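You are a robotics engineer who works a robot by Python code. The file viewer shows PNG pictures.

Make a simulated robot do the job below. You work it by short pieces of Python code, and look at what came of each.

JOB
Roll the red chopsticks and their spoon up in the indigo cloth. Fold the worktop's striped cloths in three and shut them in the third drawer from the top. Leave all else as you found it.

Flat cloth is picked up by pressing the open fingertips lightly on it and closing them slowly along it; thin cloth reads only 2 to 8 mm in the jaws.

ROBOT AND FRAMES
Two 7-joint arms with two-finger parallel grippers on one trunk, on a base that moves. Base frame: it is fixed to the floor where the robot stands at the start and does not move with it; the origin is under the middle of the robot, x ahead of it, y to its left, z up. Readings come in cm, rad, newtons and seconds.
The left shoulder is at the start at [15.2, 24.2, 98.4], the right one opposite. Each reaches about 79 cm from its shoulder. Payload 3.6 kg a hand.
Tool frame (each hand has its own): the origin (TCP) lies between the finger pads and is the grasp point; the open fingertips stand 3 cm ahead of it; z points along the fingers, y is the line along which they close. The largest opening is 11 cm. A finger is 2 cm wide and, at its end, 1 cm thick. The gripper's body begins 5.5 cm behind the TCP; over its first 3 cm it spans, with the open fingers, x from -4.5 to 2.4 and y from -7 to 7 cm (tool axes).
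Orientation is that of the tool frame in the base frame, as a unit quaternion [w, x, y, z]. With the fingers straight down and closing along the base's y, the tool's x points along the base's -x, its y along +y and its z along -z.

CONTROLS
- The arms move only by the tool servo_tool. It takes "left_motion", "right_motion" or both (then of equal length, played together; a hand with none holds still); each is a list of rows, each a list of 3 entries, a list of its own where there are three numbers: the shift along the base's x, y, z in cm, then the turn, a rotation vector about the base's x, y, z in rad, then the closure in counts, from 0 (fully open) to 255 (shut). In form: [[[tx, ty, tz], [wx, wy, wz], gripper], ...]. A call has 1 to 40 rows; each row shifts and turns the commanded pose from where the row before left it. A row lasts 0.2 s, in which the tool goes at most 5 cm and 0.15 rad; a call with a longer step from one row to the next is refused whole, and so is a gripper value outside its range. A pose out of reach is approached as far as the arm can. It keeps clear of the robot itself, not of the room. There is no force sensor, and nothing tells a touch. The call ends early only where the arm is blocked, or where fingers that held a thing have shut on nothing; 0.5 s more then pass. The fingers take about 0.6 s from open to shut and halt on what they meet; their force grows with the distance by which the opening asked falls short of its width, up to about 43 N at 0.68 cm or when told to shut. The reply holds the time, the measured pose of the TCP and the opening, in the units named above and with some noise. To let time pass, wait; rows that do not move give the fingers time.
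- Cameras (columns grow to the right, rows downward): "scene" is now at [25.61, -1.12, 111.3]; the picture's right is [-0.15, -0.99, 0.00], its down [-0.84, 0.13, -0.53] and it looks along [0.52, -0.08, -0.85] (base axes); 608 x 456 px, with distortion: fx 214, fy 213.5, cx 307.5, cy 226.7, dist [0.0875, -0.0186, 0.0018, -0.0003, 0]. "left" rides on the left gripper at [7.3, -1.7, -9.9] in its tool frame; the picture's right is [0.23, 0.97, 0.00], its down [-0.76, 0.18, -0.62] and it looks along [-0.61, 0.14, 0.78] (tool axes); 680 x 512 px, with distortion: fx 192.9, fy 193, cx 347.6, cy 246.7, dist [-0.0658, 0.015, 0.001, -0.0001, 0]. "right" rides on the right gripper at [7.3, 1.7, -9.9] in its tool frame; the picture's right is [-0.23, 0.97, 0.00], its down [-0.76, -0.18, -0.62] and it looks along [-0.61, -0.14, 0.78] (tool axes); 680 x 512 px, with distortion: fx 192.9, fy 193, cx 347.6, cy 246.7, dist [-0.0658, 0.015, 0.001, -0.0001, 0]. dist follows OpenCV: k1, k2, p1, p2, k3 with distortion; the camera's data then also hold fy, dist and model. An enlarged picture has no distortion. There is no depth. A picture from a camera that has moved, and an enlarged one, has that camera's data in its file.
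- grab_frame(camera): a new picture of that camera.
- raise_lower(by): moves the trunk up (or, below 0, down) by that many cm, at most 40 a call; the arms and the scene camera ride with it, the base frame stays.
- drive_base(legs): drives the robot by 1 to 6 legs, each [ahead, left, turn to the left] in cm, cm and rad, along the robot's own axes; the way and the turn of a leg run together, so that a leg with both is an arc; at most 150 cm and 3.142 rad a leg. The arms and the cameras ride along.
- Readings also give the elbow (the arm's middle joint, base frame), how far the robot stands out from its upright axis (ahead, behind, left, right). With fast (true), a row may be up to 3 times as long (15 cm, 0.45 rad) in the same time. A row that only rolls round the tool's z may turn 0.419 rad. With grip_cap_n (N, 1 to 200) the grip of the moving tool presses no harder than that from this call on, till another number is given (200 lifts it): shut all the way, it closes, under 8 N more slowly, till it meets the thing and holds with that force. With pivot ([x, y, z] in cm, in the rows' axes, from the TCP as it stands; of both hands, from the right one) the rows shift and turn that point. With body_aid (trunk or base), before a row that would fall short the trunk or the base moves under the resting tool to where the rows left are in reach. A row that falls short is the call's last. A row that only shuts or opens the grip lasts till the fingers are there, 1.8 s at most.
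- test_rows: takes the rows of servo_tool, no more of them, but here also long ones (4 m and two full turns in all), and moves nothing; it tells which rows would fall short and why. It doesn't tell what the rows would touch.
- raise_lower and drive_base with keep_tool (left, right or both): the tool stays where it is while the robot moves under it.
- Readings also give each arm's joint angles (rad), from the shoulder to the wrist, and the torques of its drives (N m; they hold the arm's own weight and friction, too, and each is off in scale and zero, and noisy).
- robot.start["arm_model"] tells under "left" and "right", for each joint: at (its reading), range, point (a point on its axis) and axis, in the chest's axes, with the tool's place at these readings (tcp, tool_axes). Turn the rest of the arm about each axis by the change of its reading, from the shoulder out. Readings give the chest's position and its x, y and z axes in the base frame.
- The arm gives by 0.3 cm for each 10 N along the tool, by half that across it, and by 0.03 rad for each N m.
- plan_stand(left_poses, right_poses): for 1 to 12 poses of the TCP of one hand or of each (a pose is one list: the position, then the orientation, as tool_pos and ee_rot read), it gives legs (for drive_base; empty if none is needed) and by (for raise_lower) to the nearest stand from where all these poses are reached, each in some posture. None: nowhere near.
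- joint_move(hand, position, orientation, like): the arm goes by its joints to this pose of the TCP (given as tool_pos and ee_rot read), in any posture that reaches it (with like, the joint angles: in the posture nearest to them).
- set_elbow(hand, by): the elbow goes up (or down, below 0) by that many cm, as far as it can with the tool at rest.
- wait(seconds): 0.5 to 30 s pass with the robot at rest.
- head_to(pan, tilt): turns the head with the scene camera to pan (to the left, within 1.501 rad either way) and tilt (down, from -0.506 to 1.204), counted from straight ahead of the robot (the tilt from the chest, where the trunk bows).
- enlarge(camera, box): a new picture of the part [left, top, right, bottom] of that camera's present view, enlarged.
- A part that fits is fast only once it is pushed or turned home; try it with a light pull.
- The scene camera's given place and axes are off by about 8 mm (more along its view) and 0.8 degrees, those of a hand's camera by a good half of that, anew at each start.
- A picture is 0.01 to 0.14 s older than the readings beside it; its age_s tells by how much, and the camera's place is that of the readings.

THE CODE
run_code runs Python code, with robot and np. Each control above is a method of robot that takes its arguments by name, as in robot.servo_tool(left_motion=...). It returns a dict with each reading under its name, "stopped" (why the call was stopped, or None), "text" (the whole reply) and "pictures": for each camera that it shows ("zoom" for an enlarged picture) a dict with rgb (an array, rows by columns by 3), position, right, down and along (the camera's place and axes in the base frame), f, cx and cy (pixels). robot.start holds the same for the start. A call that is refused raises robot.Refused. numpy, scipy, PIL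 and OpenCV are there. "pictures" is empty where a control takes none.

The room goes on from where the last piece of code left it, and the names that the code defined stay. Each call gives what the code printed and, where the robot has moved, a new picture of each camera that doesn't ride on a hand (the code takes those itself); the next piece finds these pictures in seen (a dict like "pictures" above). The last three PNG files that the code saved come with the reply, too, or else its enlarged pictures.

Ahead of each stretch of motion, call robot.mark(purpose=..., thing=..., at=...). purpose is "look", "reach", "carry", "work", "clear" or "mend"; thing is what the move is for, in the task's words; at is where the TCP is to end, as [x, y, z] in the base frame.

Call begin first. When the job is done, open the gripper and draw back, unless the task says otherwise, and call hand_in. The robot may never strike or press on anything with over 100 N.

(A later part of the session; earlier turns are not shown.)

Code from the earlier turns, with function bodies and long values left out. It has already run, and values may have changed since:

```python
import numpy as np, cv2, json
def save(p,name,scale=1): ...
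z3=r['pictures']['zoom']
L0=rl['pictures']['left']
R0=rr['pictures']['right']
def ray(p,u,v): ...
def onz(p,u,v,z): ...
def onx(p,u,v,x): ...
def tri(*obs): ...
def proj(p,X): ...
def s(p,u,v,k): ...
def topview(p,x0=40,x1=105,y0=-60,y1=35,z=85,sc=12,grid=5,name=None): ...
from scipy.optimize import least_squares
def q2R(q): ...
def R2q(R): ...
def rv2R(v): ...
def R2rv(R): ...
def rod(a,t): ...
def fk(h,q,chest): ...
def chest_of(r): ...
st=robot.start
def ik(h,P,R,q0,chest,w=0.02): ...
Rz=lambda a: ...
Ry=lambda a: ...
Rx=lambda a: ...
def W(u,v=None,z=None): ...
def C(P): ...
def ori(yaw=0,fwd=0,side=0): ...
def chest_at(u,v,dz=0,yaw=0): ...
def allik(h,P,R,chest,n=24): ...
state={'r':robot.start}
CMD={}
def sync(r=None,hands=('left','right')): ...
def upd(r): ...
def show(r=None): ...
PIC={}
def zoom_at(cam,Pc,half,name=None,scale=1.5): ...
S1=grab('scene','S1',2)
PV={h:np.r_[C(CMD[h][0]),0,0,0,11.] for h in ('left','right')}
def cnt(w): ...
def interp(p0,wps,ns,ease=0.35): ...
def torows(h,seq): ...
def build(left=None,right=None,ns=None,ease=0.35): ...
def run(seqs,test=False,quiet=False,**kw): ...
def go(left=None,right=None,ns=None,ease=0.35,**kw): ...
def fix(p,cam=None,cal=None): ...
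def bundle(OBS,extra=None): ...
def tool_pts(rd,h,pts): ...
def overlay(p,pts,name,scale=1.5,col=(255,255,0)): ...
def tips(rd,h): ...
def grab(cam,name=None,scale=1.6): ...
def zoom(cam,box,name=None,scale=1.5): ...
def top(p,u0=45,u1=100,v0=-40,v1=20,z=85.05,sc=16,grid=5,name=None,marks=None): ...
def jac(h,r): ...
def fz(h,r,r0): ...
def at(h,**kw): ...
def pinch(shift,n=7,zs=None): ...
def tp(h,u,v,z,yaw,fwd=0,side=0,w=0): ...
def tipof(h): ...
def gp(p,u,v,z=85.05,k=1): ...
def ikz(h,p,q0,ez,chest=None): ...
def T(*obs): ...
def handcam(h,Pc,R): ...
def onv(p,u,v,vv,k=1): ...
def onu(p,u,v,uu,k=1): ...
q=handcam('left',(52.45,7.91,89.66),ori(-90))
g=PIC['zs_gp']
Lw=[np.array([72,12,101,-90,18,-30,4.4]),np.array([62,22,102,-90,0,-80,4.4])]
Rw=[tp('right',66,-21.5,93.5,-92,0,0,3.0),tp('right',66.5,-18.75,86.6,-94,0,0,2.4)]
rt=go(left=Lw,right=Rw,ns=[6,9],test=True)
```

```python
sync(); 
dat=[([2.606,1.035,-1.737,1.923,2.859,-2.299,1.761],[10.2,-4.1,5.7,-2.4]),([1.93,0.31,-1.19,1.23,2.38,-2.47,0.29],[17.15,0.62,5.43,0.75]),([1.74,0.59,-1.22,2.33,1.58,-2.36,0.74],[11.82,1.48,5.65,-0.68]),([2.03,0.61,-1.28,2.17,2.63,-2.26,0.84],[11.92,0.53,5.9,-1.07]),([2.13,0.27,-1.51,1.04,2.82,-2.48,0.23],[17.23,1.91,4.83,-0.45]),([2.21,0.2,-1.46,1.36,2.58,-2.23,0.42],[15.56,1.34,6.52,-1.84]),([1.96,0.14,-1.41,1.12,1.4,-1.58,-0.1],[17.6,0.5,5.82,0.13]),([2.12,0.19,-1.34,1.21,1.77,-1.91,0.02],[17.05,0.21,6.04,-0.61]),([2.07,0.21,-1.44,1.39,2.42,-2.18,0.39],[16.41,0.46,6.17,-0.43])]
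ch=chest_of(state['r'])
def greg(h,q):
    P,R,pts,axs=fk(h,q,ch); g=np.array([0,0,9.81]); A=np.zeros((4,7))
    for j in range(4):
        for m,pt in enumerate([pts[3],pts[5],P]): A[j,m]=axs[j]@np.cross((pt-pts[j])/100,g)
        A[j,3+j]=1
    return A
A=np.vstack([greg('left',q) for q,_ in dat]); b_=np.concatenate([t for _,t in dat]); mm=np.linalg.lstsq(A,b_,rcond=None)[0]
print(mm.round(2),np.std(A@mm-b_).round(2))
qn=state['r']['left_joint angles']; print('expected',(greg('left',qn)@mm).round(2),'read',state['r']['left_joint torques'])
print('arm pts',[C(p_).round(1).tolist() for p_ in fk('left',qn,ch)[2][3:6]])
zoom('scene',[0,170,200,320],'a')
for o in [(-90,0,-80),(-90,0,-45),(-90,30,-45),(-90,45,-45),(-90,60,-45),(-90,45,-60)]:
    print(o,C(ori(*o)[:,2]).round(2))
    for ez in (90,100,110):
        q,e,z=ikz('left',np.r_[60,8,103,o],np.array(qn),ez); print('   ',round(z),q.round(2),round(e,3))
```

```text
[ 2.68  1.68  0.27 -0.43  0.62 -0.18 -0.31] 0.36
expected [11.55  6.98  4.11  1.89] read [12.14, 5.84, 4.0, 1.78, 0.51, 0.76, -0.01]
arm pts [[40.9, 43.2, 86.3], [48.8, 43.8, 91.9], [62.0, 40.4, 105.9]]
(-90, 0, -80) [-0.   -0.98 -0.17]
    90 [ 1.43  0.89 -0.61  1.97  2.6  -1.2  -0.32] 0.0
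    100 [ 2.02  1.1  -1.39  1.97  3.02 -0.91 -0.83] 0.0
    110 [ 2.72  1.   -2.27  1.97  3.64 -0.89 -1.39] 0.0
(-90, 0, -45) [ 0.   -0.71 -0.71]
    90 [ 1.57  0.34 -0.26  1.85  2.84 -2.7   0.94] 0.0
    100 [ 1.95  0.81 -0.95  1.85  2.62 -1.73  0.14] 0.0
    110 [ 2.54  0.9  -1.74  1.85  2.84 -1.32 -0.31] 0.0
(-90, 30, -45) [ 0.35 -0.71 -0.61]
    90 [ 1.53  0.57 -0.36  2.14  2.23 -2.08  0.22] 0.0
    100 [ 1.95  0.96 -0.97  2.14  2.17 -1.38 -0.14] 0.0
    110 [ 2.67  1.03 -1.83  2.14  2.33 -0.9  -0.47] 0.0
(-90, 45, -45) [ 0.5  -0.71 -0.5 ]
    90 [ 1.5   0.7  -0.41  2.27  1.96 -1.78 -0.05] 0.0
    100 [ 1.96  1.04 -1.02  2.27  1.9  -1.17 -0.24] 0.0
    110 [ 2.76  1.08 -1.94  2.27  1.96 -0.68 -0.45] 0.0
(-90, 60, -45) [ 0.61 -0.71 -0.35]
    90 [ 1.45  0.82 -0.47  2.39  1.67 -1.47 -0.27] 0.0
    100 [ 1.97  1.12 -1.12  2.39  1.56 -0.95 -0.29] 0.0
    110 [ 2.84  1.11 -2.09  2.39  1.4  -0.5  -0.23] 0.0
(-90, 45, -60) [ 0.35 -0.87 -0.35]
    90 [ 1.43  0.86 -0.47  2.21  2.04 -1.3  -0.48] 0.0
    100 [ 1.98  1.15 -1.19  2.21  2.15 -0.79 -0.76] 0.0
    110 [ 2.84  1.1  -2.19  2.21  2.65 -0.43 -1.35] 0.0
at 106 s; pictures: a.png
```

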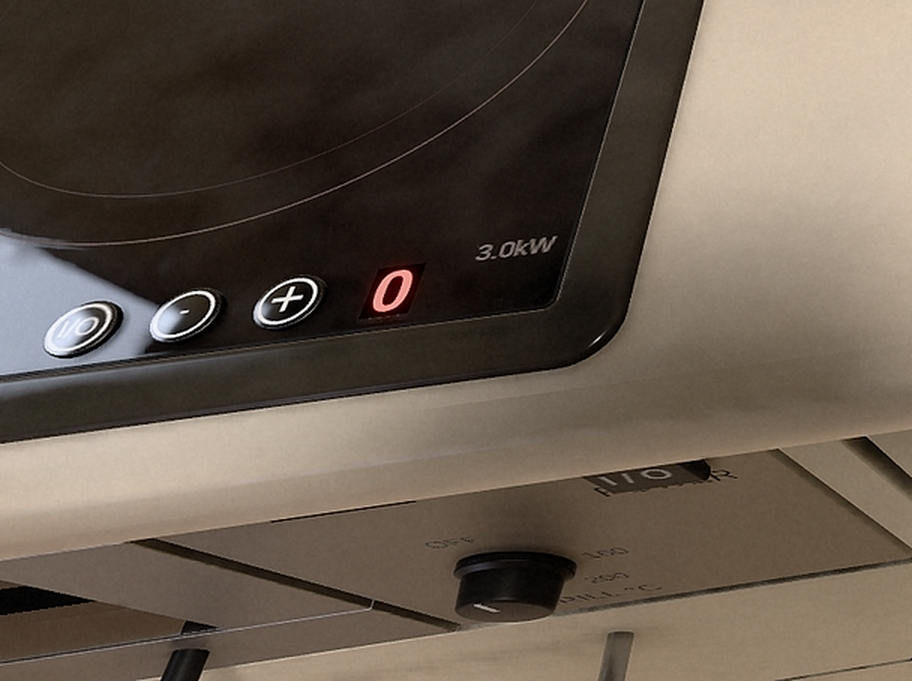

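```python
PV['left'][:3]=C(CMD['left'][0]); PV['left'][5]=-78.5
def track(h,seq,q0=None,chest=None):
    chest=chest or chest_of(state['r']); q=np.array(q0 if q0 is not None else state['r'][h+'_joint angles'],float); out=[]
    for p in seq:
        q,e,er=ik(h,W(p[:3]),ori(*p[3:6]),q,chest,w=0.01); pts=fk(h,q,chest)[2]
        out.append((q,C(pts[3]),C(pts[5]),e,er))
    return out
def clear_of_counter(el,wr):
    pts=el+np.linspace(0,1,12)[:,None]*(wr-el)
    return np.min(np.hypot(np.maximum(47.3-pts[:,0],0),np.maximum(pts[:,2]-85.5,0)))
def preview(seqs):
    for h,sq in seqs.items():
        o=track(h,sq)
        print(h,'q_end',o[-1][0].round(2),'elbow_end',o[-1][1].round(0),'min clear %.1f'%min(clear_of_counter(x[1],x[2]) for x in o),'j5 range %.2f %.2f'%(min(x[0][4] for x in o),max(x[0][4] for x in o)),'j7 %.2f %.2f'%(min(x[0][6] for x in o),max(x[0][6] for x in o)),'err %.2f %.3f'%(max(x[3] for x in o),max(x[4] for x in o)))
sq=build(left=[np.array([62,20,106,-90,35,-45,4.4])],right=[tp('right',66.5,-18.7,85.0,-94,0,0,2.4)],ns=[8])
preview(sq); rt=run(sq,test=True)
if 'every row is in reach' in rt['text']:
    robot.mark(purpose='reach',thing='red striped cloth, corner',at=W(66.5,-18.7,87.6).tolist())
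    r0=state['r']; r=run(sq); print(fz('right',r,r0),C(r['left_elbow']))
    zoom_at('right',(66,-18.7,85.2),100,'a'); zoom_at('scene',(66,-18.7,86),50,'b')
```

```text
left q_end [ 1.51  0.86 -0.21  1.95  2.43 -2.04 -0.15] elbow_end [43. 43. 92.] min clear 5.3 j5 range 2.43 2.85 j7 -0.17 -0.15 err 0.00 0.000
right q_end [ 2.33  0.55 -1.83  1.65 -1.82  1.8  -1.02] elbow_end [ 50. -42. 108.] min clear 21.1 j5 range -1.82 -1.80 j7 -1.04 -1.02 err 0.00 0.000
left rows 8 max step 0.71 cm 0.138 rad
right rows 8 max step 0.26 cm 0.005 rad
every row is in reach
left rows 8 max step 0.71 cm 0.138 rad
right rows 8 max step 0.26 cm 0.005 rad
STOPPED time_s: 107.3
left_tool_pos: [57.56, 31.26, 102.68]
left_ee_rot: [0.482, 0.536, 0.593, -0.359]
left_gripper_width: 4.44
left_joint angles: [1.264, 0.85, -0.145, 1.707, 2.822, -1.908, -0.161]
left_joint torques: [10.17, 1.88, 3.89, 1.24, 0.49, 0.77, -0.04]
left_elbow: [33.69, 49.5, 87.39]
right_tool_pos: [68.53, -7.81, 89.23]
right_ee_rot: [-0.001, 0.674, 0.739, 0.003]
right_gripper_width: 2.56
right_joint angles: [2.36, 0.555, -1.829, 1.644, -1.805, 1.824, -1.04]
right_joint torques: [14.87, -1.54, 5.73, -1.14, 0.08, -0.29, 0.37]
right_elbow: [55.52, -33.71, 108.88]
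left joints allow a turn about the tool's z of: [3.316, -3.316]
right joints allow a turn about the tool's z of: [4.538, -1.92]
trunk travel left (down, up): [-10.5, 65.8]
robot x, y, heading: [8.31, -2.62, 0.161]
stands out: [64.0, 33.0, 55.0, 46.0]
chest position: [21.73, -0.51, 99.18]
chest axes: [[0.9165, 0.1504, -0.3707], [-0.1617, 0.9868, 0.0004], [0.3658, 0.0596, 0.9288]]
head pan, tilt: [-0.154, 1.016]
stopped in row 3 (left hand): the arm was blocked; the commanded pose is now the measured one
t 107.3 stopped stopped in row 3 (left hand): the arm was blocked; the commanded pose is now the measured one
  left uvz [ 61.85  21.57 102.68] err [-0.15  1.57 -3.32] rot [-0.479  0.507 -0.168] w 4.44 q [1.26, 0.85, -0.14, 1.71, 2.82, -1.91, -0.16] tau [10.17, 1.88, 3.89, 1.24, 0.49, 0.77, -0.04]
  right uvz [ 66.37 -18.76  89.23] err [-0.13 -0.06  1.58] rot [ 0.005 -0.003 -0.   ] w 2.56 q [2.36, 0.56, -1.83, 1.64, -1.8, 1.82, -1.04] tau [14.87, -1.54, 5.73, -1.14, 0.08, -0.29, 0.37]
0.6259887342088932 [41.23285669 43.41794132 87.39      ]
at 107 s; pictures: scene, a.png, b.png
```

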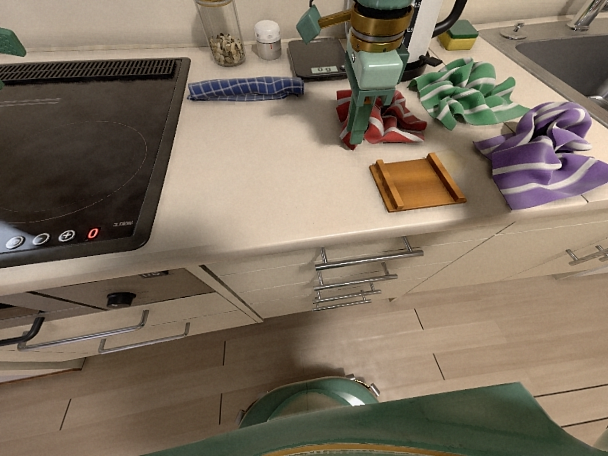

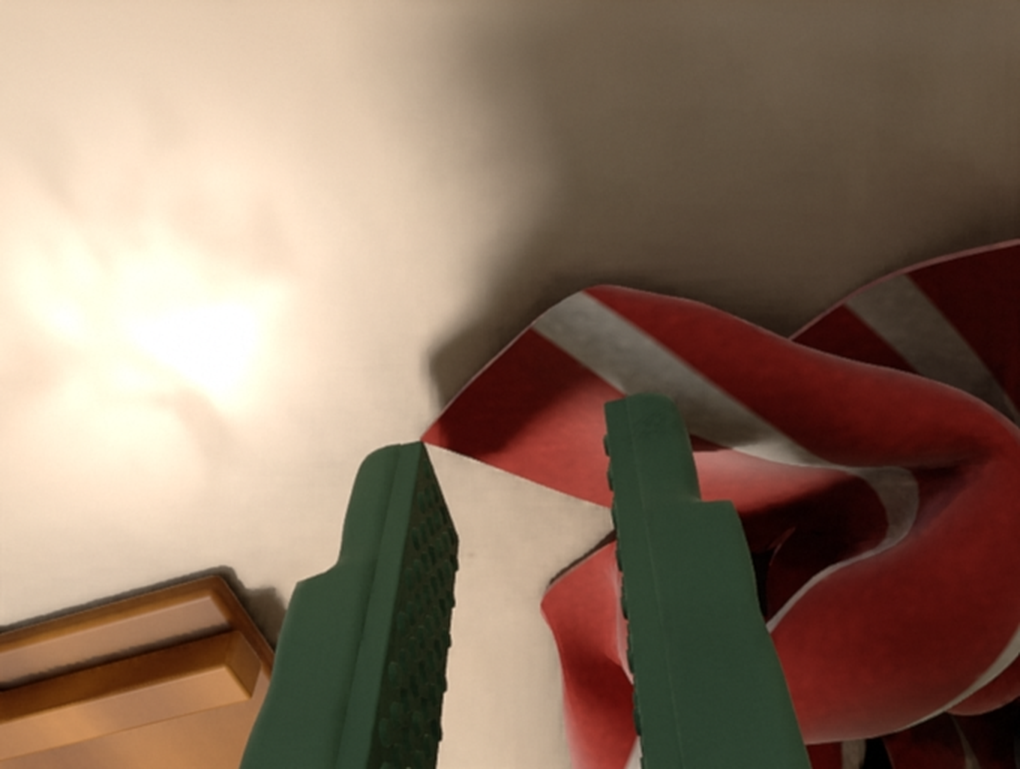

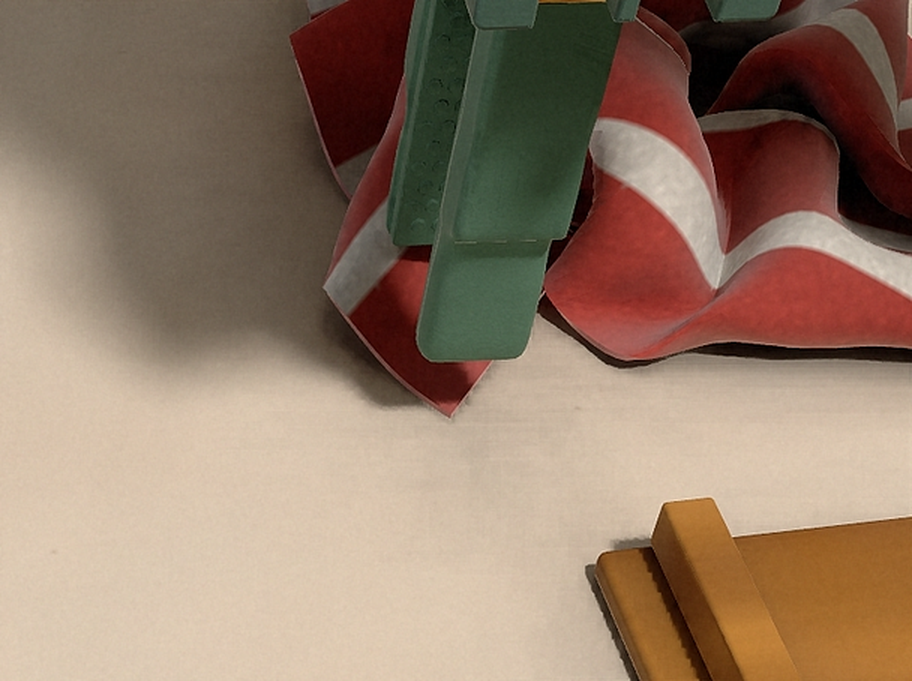

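```python
def params(R,near):
    f=lambda x: np.r_[R2rv(ori(*x)@R.T),1e-6*(x-np.array(near))]
    return least_squares(f,np.array(near,float)).x
def resync(hands=('left','right')):
    sync(hands=hands)
    for h in hands:
        PV[h][:3]=C(CMD[h][0]); PV[h][3:6]=params(CMD[h][1],PV[h][3:6])
resync(); print(PV)
qn=np.array(state['r']['left_joint angles'])
for ez in (87.4,90,94,98,102):
    q,e,z=ikz('left',PV['left'],qn,ez); print(round(z),q.round(2),C(fk('left',q,chest_of(state['r']))[2][3]).round(1),round(e,3))
for d in [(-4,0,3),(-4,-3,4),(0,0,5),(-3,-5,5)]:
    o=track('left',interp(PV['left'],[at('left',du=d[0],dv=d[1],dz=d[2])],[4])); print(d,o[-1][0].round(2),o[-1][1].round(1),round(clear_of_counter(*o[-1][1:3]),1))
print(clear_of_counter(*track('left',[PV['left']])[0][1:3]))
```

```text
{'left': array([ 61.84834667,  21.56671543, 102.68      , -88.51492731,
         6.64234302, -73.76516031,   4.4       ]), 'right': array([ 66.3730211 , -18.76110526,  89.23      , -94.0147809 ,
         0.19845198,   0.30311128,   2.4       ])}
87 [ 1.26  0.85 -0.14  1.71  2.82 -1.91 -0.16] [41.2 43.3 87.4] 0.0
90 [ 1.31  0.98 -0.32  1.71  2.87 -1.75 -0.33] [39.3 45.6 90. ] 0.0
94 [ 1.48  1.14 -0.63  1.71  2.98 -1.59 -0.55] [37.2 47.8 94. ] 0.0
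98 [ 1.8   1.24 -1.08  1.71  3.11 -1.48 -0.74] [35.6 48.9 98. ] 0.0
102 [ 2.27  1.27 -1.67  1.71  3.27 -1.4  -0.92] [ 34.5  49.1 102. ] 0.0
(-4, 0, 3) [ 1.25  0.86 -0.03  1.83  2.86 -1.93  0.  ] [40.6 43.7 87.6] 6.6
(-4, -3, 4) [ 1.32  0.87 -0.14  1.87  2.79 -1.79 -0.03] [41.3 43.8 88.8] 6.8
(0, 0, 5) [ 1.44  0.84 -0.21  1.64  2.86 -1.94 -0.06] [43.  43.1 90.7] 6.7
(-3, -5, 5) [ 1.39  0.81 -0.19  1.86  2.73 -1.77  0.  ] [43.2 42.4 89.4] 5.7
5.777385197186115
at 107 s; pictures: none, as the robot has not moved
```

```python
robot.mark(purpose='mend',thing='left elbow off the counter edge',at=W(53.9,21.6,102.7).tolist())
r=upd(robot.drive_base(legs=[[-8,0,0]],keep_tool='right')); resync(); show(); print(r['robot x, y, heading'],C(r['left_elbow']),r['chest position'])
ch=chest_of(r); print('expected',(greg('left',r['left_joint angles'])@mm).round(2))
sq=build(left=[np.array([58,20,106,-90,35,-45,4.4])],right=[tp('right',66.5,-18.7,85.0,-94,0,0,2.4)],ns=[8]); preview(sq)
```

```text
t 109.6 stopped None
  left uvz [ 54.19  21.57 102.49] err [0. 0. 0.] rot [0. 0. 0.] w 4.44 q [1.26, 0.85, -0.15, 1.71, 2.82, -1.91, -0.16] tau [12.4, 5.58, 4.25, 1.65, 0.6, 0.76, 0.0]
  right uvz [ 66.7  -18.67  89.08] err [0. 0. 0.] rot [0. 0. 0.] w 2.56 q [2.31, 0.37, -1.88, 1.2, -1.79, 1.86, -1.32] tau [17.69, -0.76, 5.06, -0.94, 0.08, -0.26, 0.41]
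[1.1, -3.88, 0.163] [33.42238235 43.36704461 87.31      ] [14.17, -1.69, 99.13]
expected [11.59  6.57  4.09  1.66]
left q_end [ 1.56  0.78 -0.26  1.81  2.37 -2.07 -0.22] elbow_end [38. 42. 92.] min clear 11.3 j5 range 2.37 2.80 j7 -0.22 -0.17 err 0.00 0.000
right q_end [ 2.28  0.38 -1.88  1.22 -1.8   1.83 -1.29] elbow_end [ 44. -37. 107.] min clear 21.1 j5 range -1.80 -1.79 j7 -1.32 -1.29 err 0.00 0.000
at 110 s; pictures: scene
```

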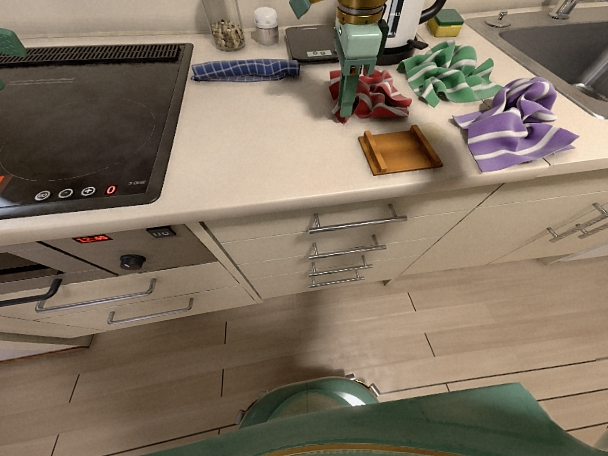

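```python
rt=run(sq,test=True)
if 'every row is in reach' in rt['text']:
    robot.mark(purpose='reach',thing='red striped cloth, corner',at=W(66.5,-18.7,87.6).tolist())
    r0=state['r']; r=run(sq); print(fz('right',r,r0),C(r['left_elbow']))
    if not r['stopped']:
        robot.mark(purpose='mend',thing='left elbow clear of the counter',at=W(58,20,106).tolist())
        r=upd(robot.set_elbow(hand='left',by=11)); show(); print(C(r['left_elbow']))
    zoom_at('right',(66,-18.7,85.2),100,'a'); zoom_at('scene',(66,-18.7,86),50,'b')
```

```text
left rows 8 max step 0.88 cm 0.118 rad
right rows 8 max step 0.24 cm 0.000 rad
every row is in reach
left rows 8 max step 0.88 cm 0.118 rad
right rows 8 max step 0.24 cm 0.000 rad
t 111.5 stopped None
  left uvz [ 58.01  20.03 106.05] err [0.01 0.03 0.05] rot [ 0.    -0.    -0.002] w 4.44 q [1.57, 0.79, -0.28, 1.81, 2.37, -2.05, -0.24] tau [12.57, 3.16, 4.13, 0.32, 0.06, 0.59, -0.03]
  right uvz [ 66.47 -18.72  87.75] err [-0.03 -0.02  0.1 ] rot [ 0.001 -0.002  0.003] w 2.26 q [2.29, 0.38, -1.88, 1.23, -1.79, 1.83, -1.29] tau [17.09, -0.17, 5.02, -1.04, 0.09, -0.26, 0.37]
0.8361487599409493 [37.33501859 41.82578615 92.6       ]
t 113.1 stopped None
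  left uvz [ 57.94  20.01 106.08] err [-0.06  0.01  0.08] rot [ 0.002 -0.003 -0.001] w 4.44 q [2.21, 1.17, -1.27, 1.81, 2.5, -1.35, -0.72] tau [10.45, -1.36, 6.04, -1.6, 0.21, 0.71, -0.03]
  right uvz [ 66.42 -18.7   87.71] err [-0.08  0.    0.06] rot [ 0.001 -0.002  0.003] w 2.28 q [2.28, 0.38, -1.88, 1.23, -1.79, 1.83, -1.29] tau [16.17, -1.16, 4.82, -1.31, 0.11, -0.34, 0.38]
[ 29.39683188  47.87536397 103.02      ]
at 113 s; pictures: scene, a.png, b.png
```

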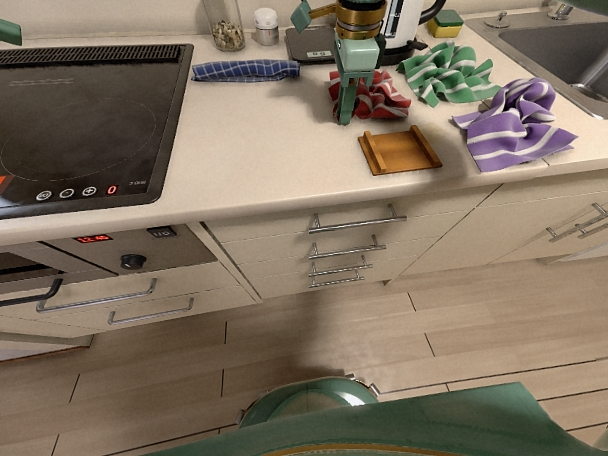

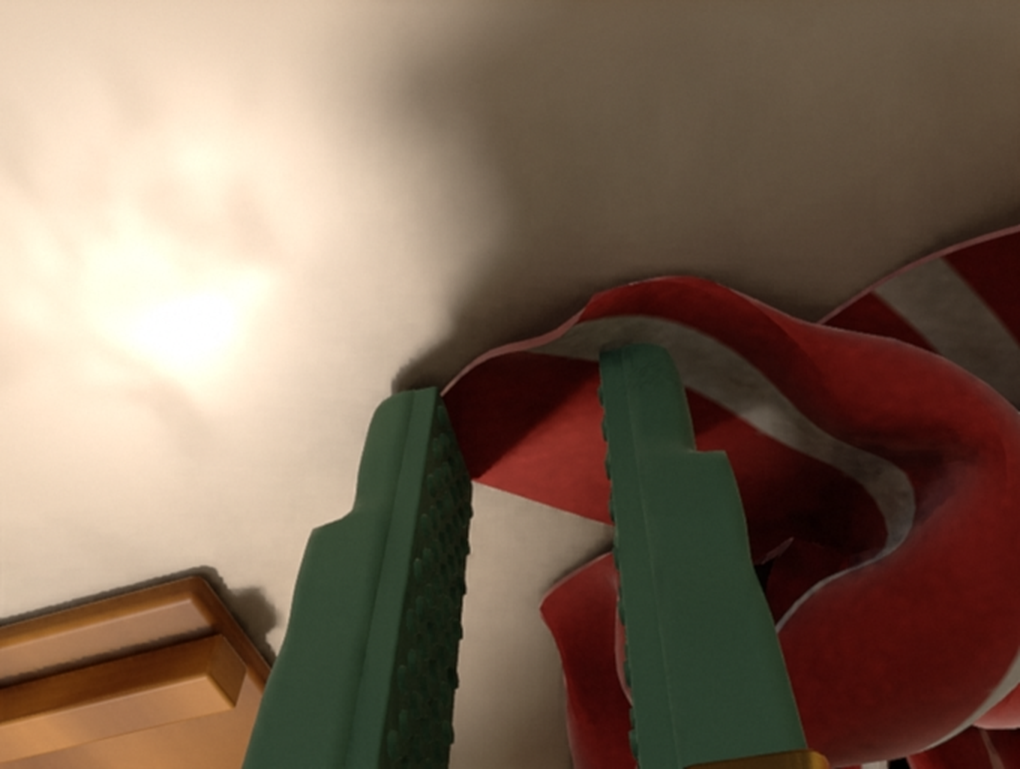

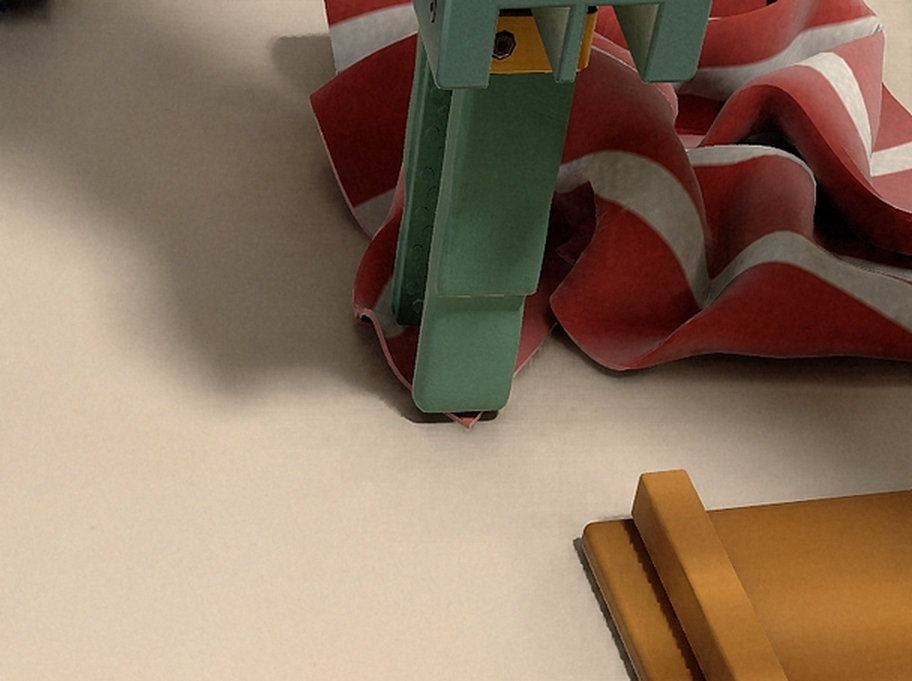

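```python
robot.mark(purpose='work',thing='red striped cloth, pinch corner',at=W(67.4,-18.7,87.6).tolist())
r=pinch({'right':[0.9,-.06]},n=6,zs={'right':87.5})
zoom_at('right',(67,-18.7,85.2),100,'a')
Rw=[tp('right',66.5,-17,93,-93,0,5),tp('right',64,-11,110,-90,10,32),tp('right',61,-6,126,-90,20,55)]
sq=build(right=Rw,ns=[4,6,7]); preview(sq); rt=run(sq,test=True)
if r['right_gripper_width']>0.08 and 'every row is in reach' in rt['text']:
    robot.mark(purpose='carry',thing='red striped cloth, lift by its corner',at=W(Rw[-1][:3]).tolist())
    r=run(sq)
    r=upd(robot.head_to(pan=0.0,tilt=0.5))
    grab('scene','b',2); grab('left','c')
```

```text
right rows 7 max step 0.21 cm 0.000 rad
t 114.7 stopped None
  left uvz [ 57.92  20.   106.06] err [-0.08 -0.    0.06] rot [ 0.002 -0.003 -0.001] w 4.44 q [2.2, 1.17, -1.27, 1.82, 2.49, -1.36, -0.72] tau [10.74, -1.94, 6.25, -1.08, 0.12, 0.69, -0.05]
  right uvz [ 67.34 -18.78  87.67] err [-0.06 -0.02  0.17] rot [ 0.004 -0.002 -0.   ] w 0.0 q [2.28, 0.36, -1.88, 1.17, -1.79, 1.83, -1.33] tau [15.18, -1.31, 3.95, -0.93, 0.05, -0.41, 0.37]
right q_end [ 2.59  0.33 -1.27  0.86 -1.37  1.73 -1.39] elbow_end [ 39. -35. 117.] min clear 22.2 j5 range -1.78 -1.37 j7 -1.45 -1.34 err 0.00 0.000
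right rows 17 max step 3.11 cm 0.104 rad
every row is in reach
at 115 s; pictures: scene, a.png
```

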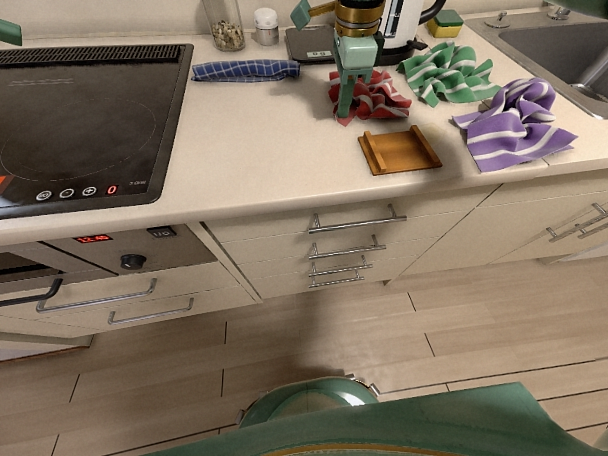

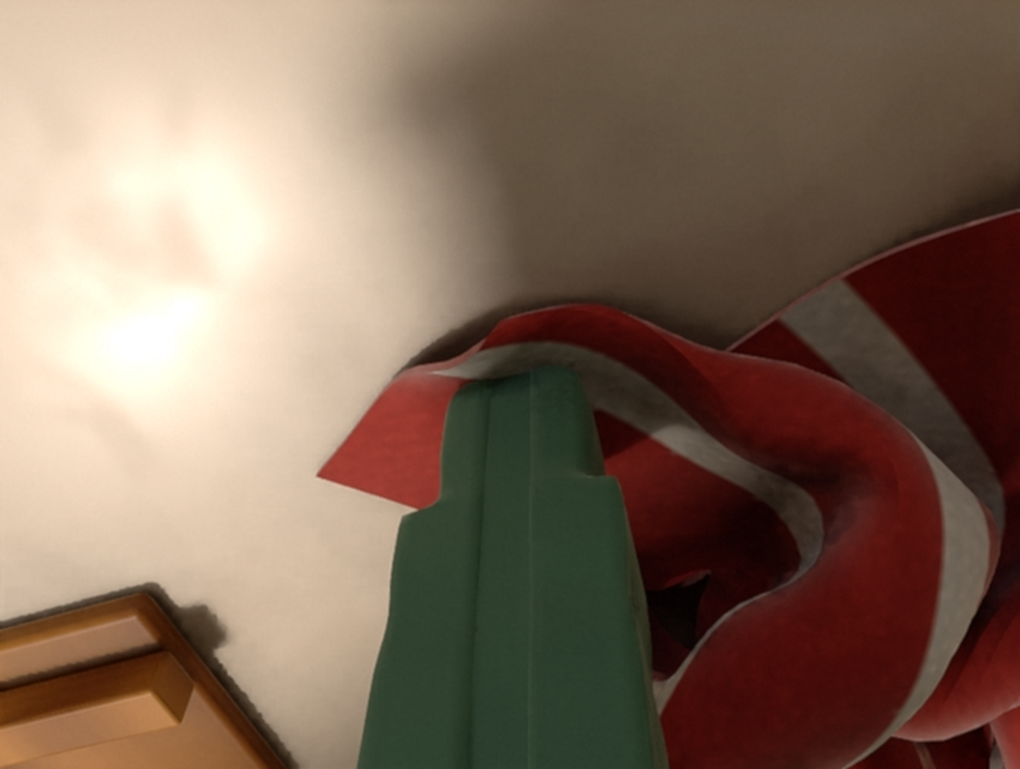

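```python
robot.mark(purpose='mend',thing='red striped cloth, take the raised edge by the corner',at=W(66.75,-17.8,87.6).tolist())
Rw=[tp('right',67.2,-18.6,86.6,-101,0,0,1.5),tp('right',66.75,-17.8,87.0,-147,0,0,2.8)]
r=go(right=Rw,ns=[2,7])
zoom_at('right',(66.5,-17.8,85.2),100,'a'); zoom_at('scene',(66,-18.2,86),50,'b'); zoom_at('left',(67,-18.2,86),57,'c')
```

```text
right rows 9 max step 0.93 cm 0.143 rad
t 117.1 stopped None
  left uvz [ 57.97  20.01 106.03] err [-0.03  0.01  0.03] rot [ 0.002 -0.003 -0.001] w 4.44 q [2.2, 1.17, -1.27, 1.82, 2.49, -1.36, -0.72] tau [10.35, -1.73, 6.28, -1.27, 0.14, 0.68, 0.0]
  right uvz [ 66.75 -17.78  89.71] err [-0.    0.02  0.06] rot [-0.004  0.001  0.   ] w 2.8 q [2.3, 0.35, -1.84, 1.17, -1.83, 1.91, -0.41] tau [17.58, -0.88, 4.98, -1.06, 0.08, -0.28, 0.33]
at 117 s; pictures: scene, a.png, b.png, c.png
```

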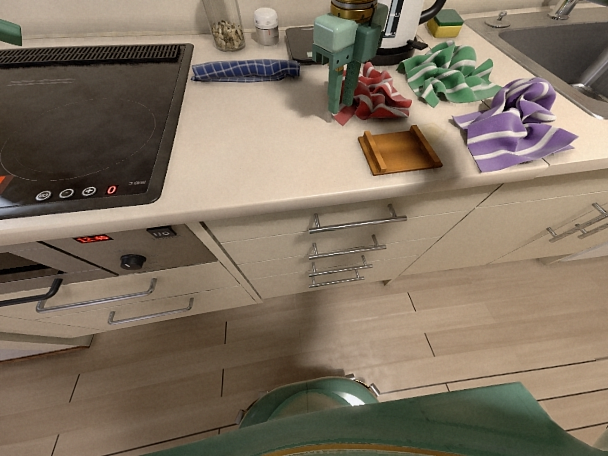

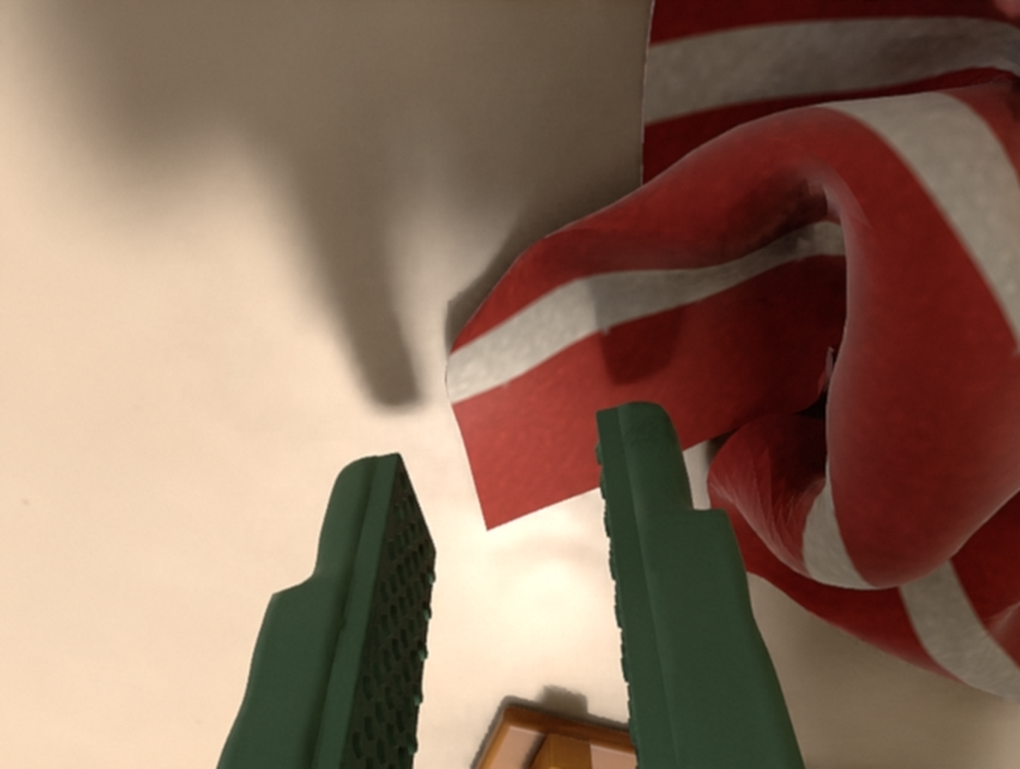

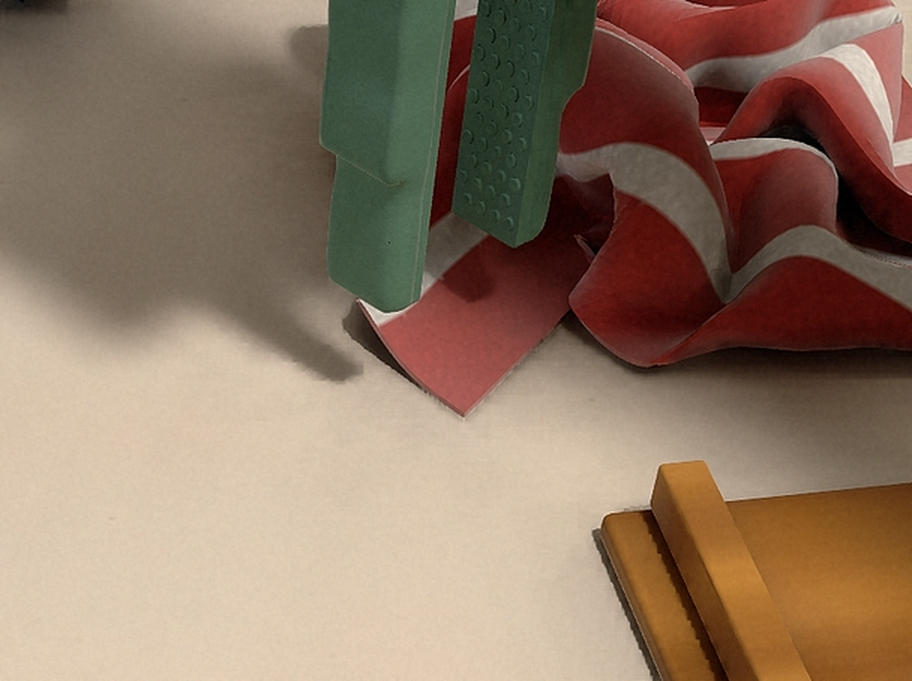

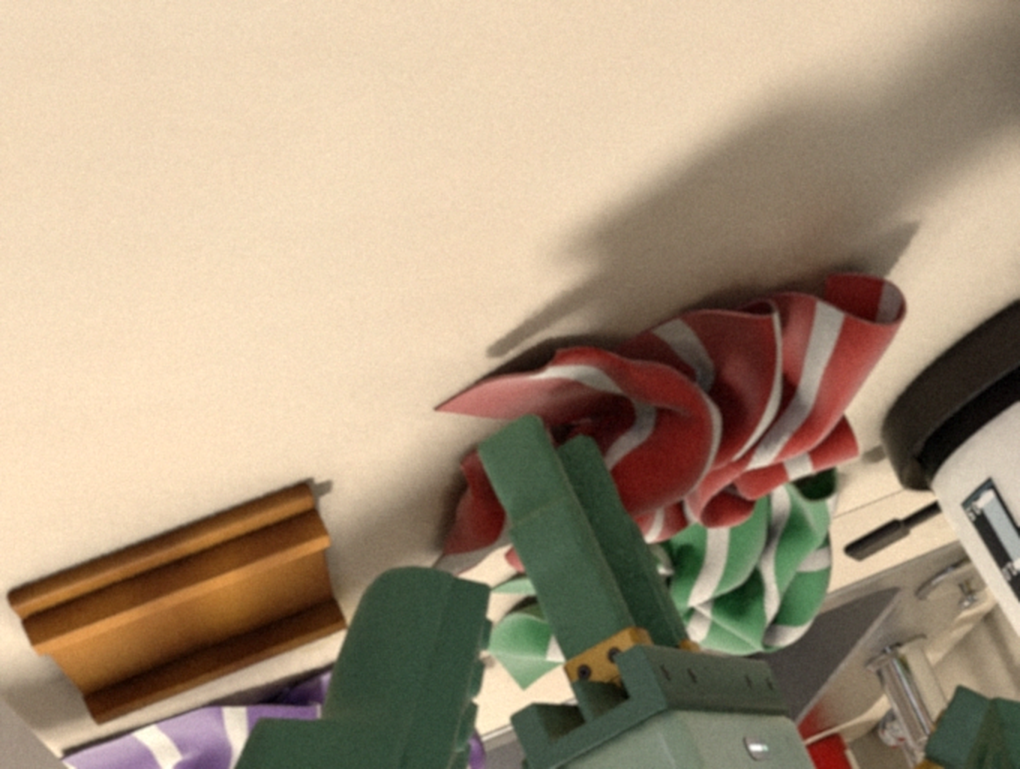

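```python
print('tip',T(('a',487,530,1.5),('b',464,415,1.5),('c',434,408,1.5)))
print('stripe a',T(('a',452,404,1.5),('b',379,326,1.5)))
print('stripe b',T(('a',448,356,1.5),('b',359,300,1.5)))
a=PIC['a']; print(gp(a,487,530,85.1,1.5),gp(a,452,404,85.6,1.5),gp(a,600,488,85.1,1.5))
rd=state['r']; tt=tips(rd,'right'); tt2=tt.copy(); tt2[:,2]=85.1
overlay(a,np.r_[tt,tt2],'d.png'); overlay(PIC['b'],np.r_[tt,tt2],'e.png')
```

```text
tip (array([ 64.52, -18.22,  84.92]), [0.2, 0.19, 0.27])
stripe a (array([ 66.92, -16.8 ,  85.5 ]), [0.09, 0.09])
stripe b (array([ 67.77, -16.5 ,  85.62]), [0.1, 0.1])
[ 64.42 -18.13  85.1 ] [ 66.99 -16.71  85.6 ] [ 65.96 -19.75  85.1 ]
at 117 s; pictures: d.png, e.png
```

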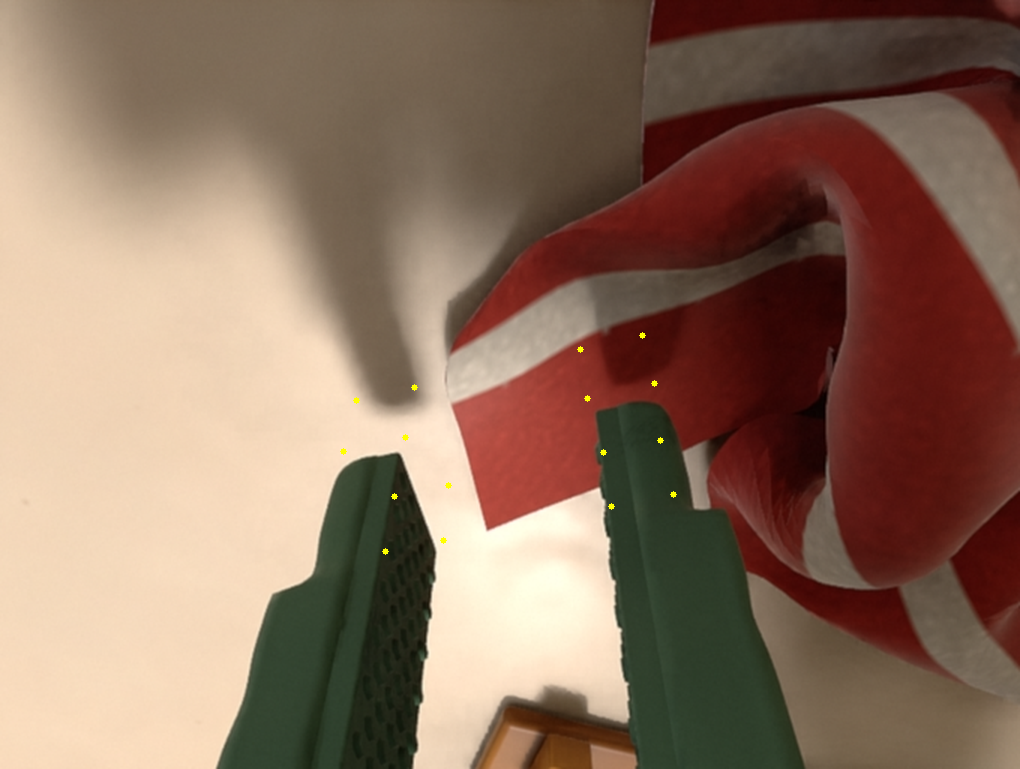

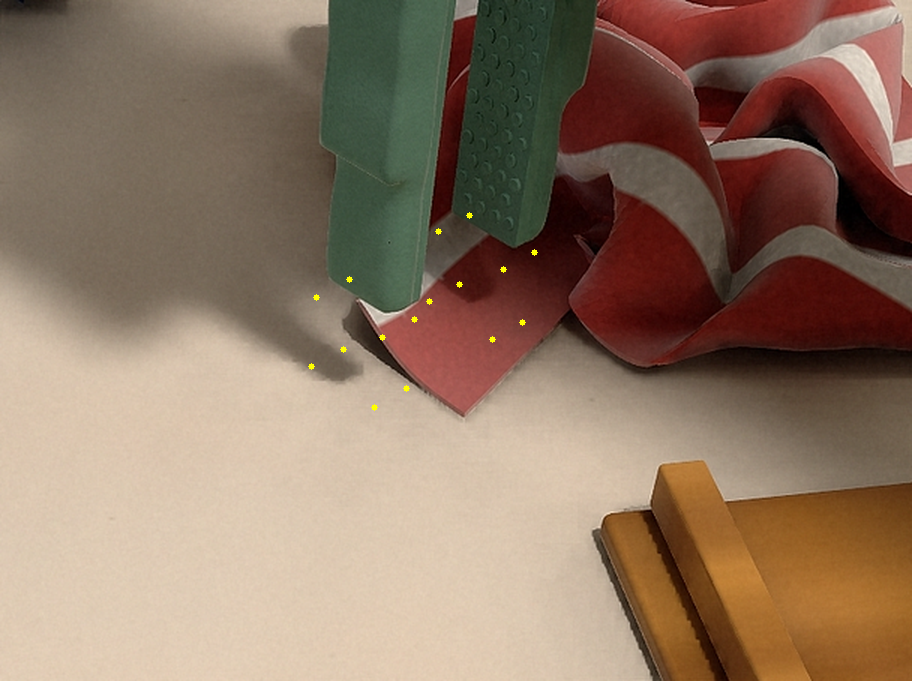

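```python
robot.mark(purpose='reach',thing='red striped cloth, edge by the corner',at=W(67.05,-17.55,87.6).tolist())
r=go(right=[at('right',u=67.05,v=-17.55,z=87.52)],ns=[3])
zoom_at('right',(66.8,-17.6,85.2),100,'a')
robot.mark(purpose='work',thing='red striped cloth, pinch corner',at=W(67.7,-18.5,87.6).tolist())
r=pinch({'right':[0.62,-0.96]},n=7)
zoom_at('right',(67.3,-18.2,85.2),100,'b'); zoom_at('scene',(66,-18.2,86),50,'c')
```

```text
right rows 3 max step 0.93 cm 0.000 rad
t 118.1 stopped None
  left uvz [ 57.94  20.01 106.06] err [-0.06  0.01  0.06] rot [ 0.002 -0.003 -0.001] w 4.44 q [2.2, 1.17, -1.27, 1.82, 2.49, -1.36, -0.72] tau [10.38, -1.91, 6.39, -1.63, 0.12, 0.76, -0.08]
  right uvz [ 67.01 -17.57  87.69] err [-0.04 -0.02  0.17] rot [-0.006 -0.001  0.003] w 2.8 q [2.26, 0.34, -1.84, 1.17, -1.84, 1.87, -0.38] tau [16.06, -0.01, 4.52, -0.57, 0.0, -0.3, 0.42]
right rows 8 max step 0.16 cm 0.000 rad
t 119.8 stopped None
  left uvz [ 57.96  20.01 106.03] err [-0.04  0.01  0.03] rot [ 0.002 -0.003 -0.001] w 4.44 q [2.2, 1.17, -1.27, 1.82, 2.49, -1.36, -0.72] tau [10.71, -2.02, 6.14, -1.45, 0.12, 0.67, -0.02]
  right uvz [ 67.57 -18.49  87.66] err [-0.1   0.02  0.14] rot [-0.002 -0.     0.003] w 0.22 q [2.25, 0.35, -1.84, 1.15, -1.84, 1.87, -0.42] tau [16.64, -0.12, 4.2, -0.85, -0.03, -0.3, 0.4]
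at 120 s; pictures: scene, a.png, b.png, c.png
```

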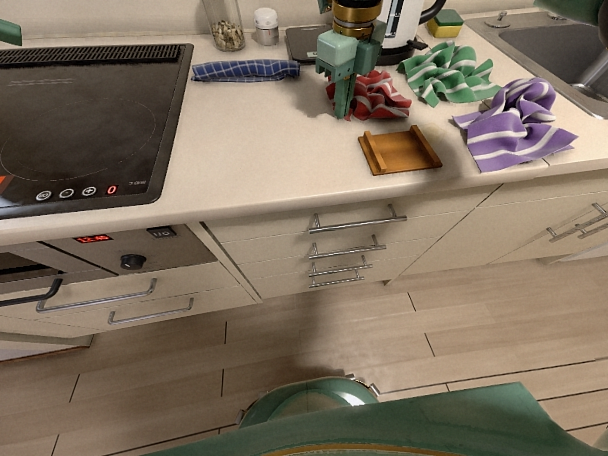

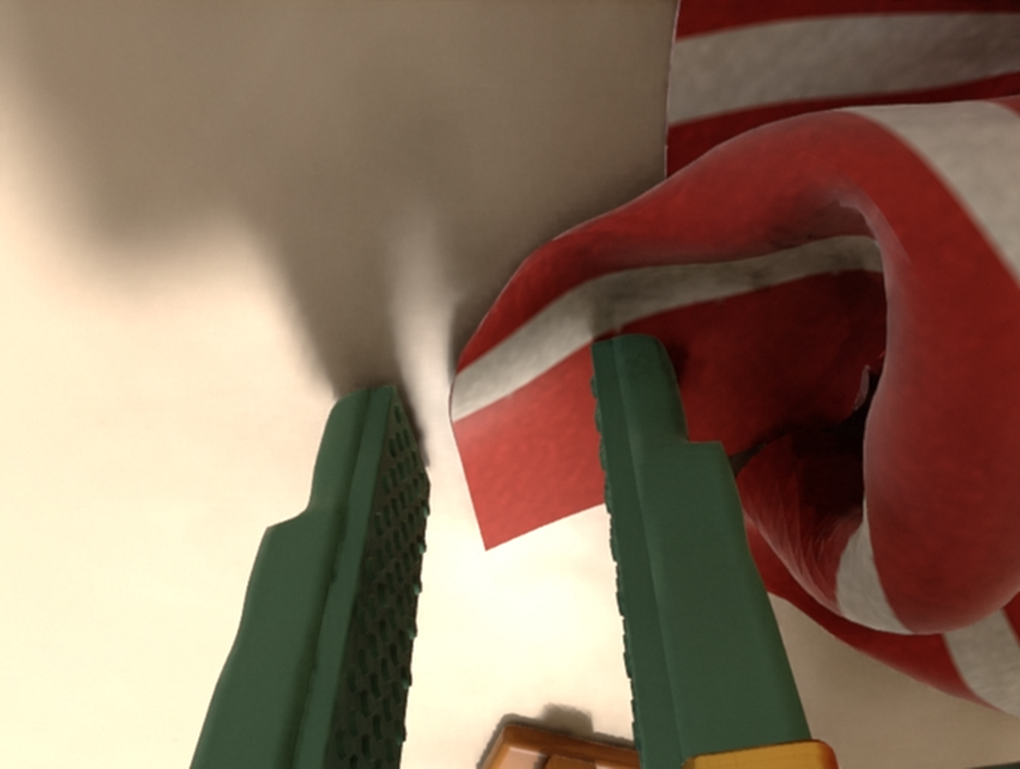

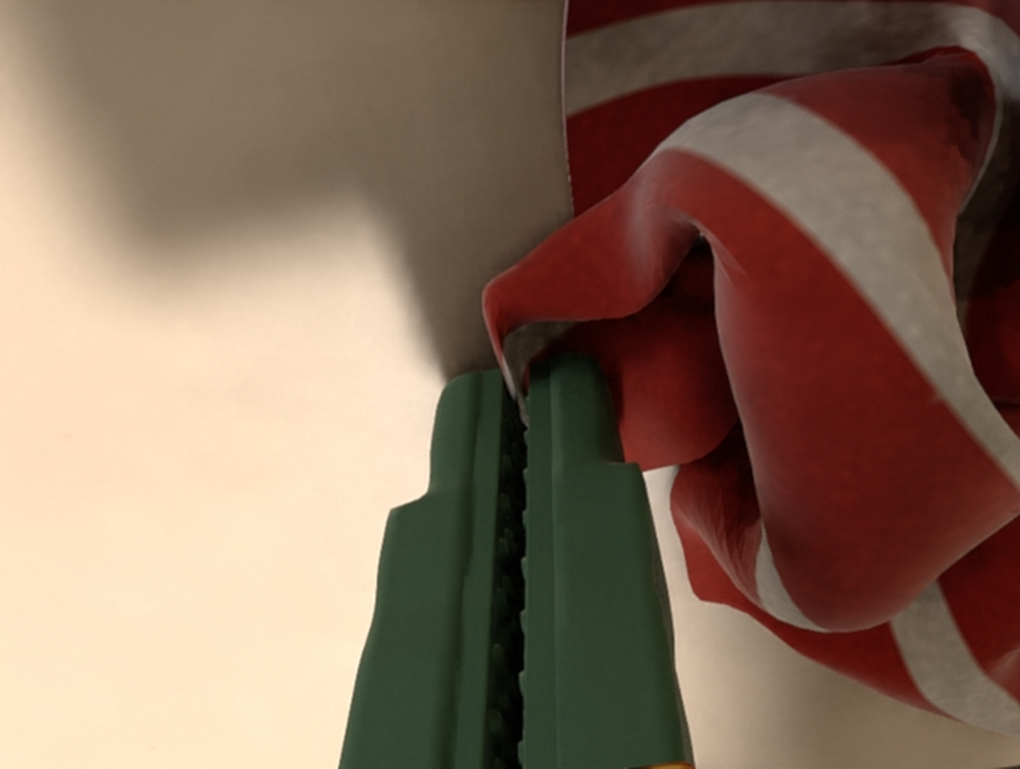

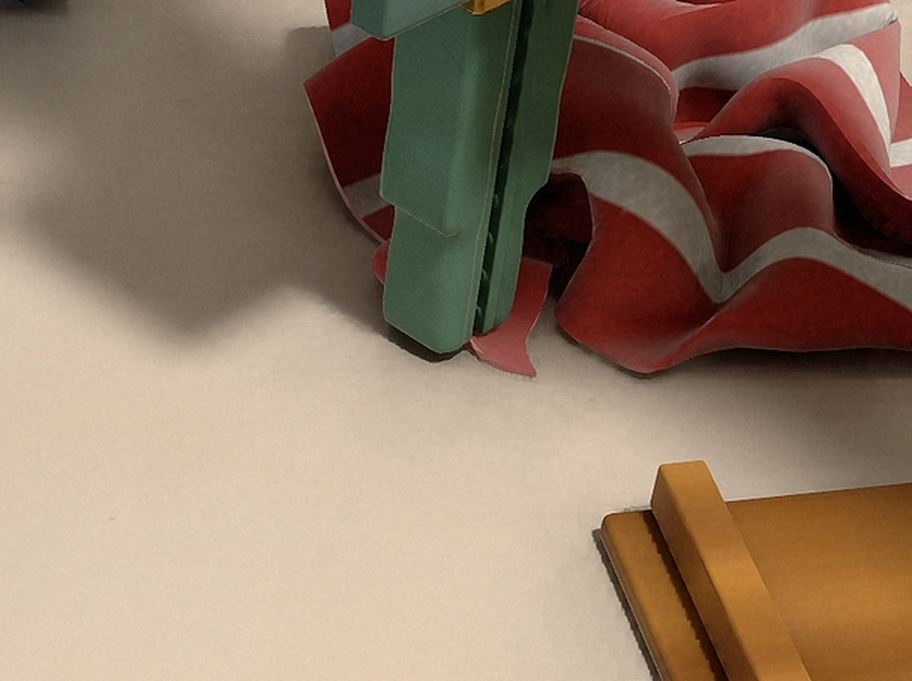

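```python
Rw=[tp('right',66.5,-17,92,-141,3,3),tp('right',64,-11.5,109,-112,22,15),tp('right',61,-6,125,-90,42,30)]
sq=build(right=Rw,ns=[4,6,7]); preview(sq); rt=run(sq,test=True)
if 'every row is in reach' in rt['text']:
    robot.mark(purpose='carry',thing='red striped cloth, lift by its corner',at=W(Rw[-1][:3]).tolist())
    r=run(sq)
    robot.mark(purpose='look',thing='red striped cloth, hanging corners',at=W(Rw[-1][:3]).tolist())
    r=upd(robot.head_to(pan=0.0,tilt=0.5))
    zoom_at('scene',(61,-6,105),190,'b'); grab('left','c')
```

```text
right q_end [ 2.75  0.35 -1.4   1.18 -1.73  1.65 -1.23] elbow_end [ 36. -36. 121.] min clear 21.7 j5 range -1.83 -1.73 j7 -1.23 -0.43 err 0.00 0.000
right rows 17 max step 3.23 cm 0.135 rad
every row is in reach
right rows 17 max step 3.23 cm 0.135 rad
t 123.8 stopped None
  left uvz [ 57.95  20.02 106.03] err [-0.05  0.02  0.03] rot [ 0.002 -0.003 -0.001] w 4.44 q [2.2, 1.17, -1.27, 1.82, 2.49, -1.36, -0.72] tau [10.85, -1.9, 6.25, -1.38, 0.15, 0.62, -0.01]
  right uvz [ 59.28  -7.5  126.65] err [0.02 0.   0.07] rot [-0.003 -0.002  0.004] w 0.2 q [2.75, 0.35, -1.4, 1.18, -1.73, 1.65, -1.24] tau [11.45, 0.22, 3.82, -1.54, -0.17, -1.01, 0.31]
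at 126 s; pictures: scene, b.png, c.png
```

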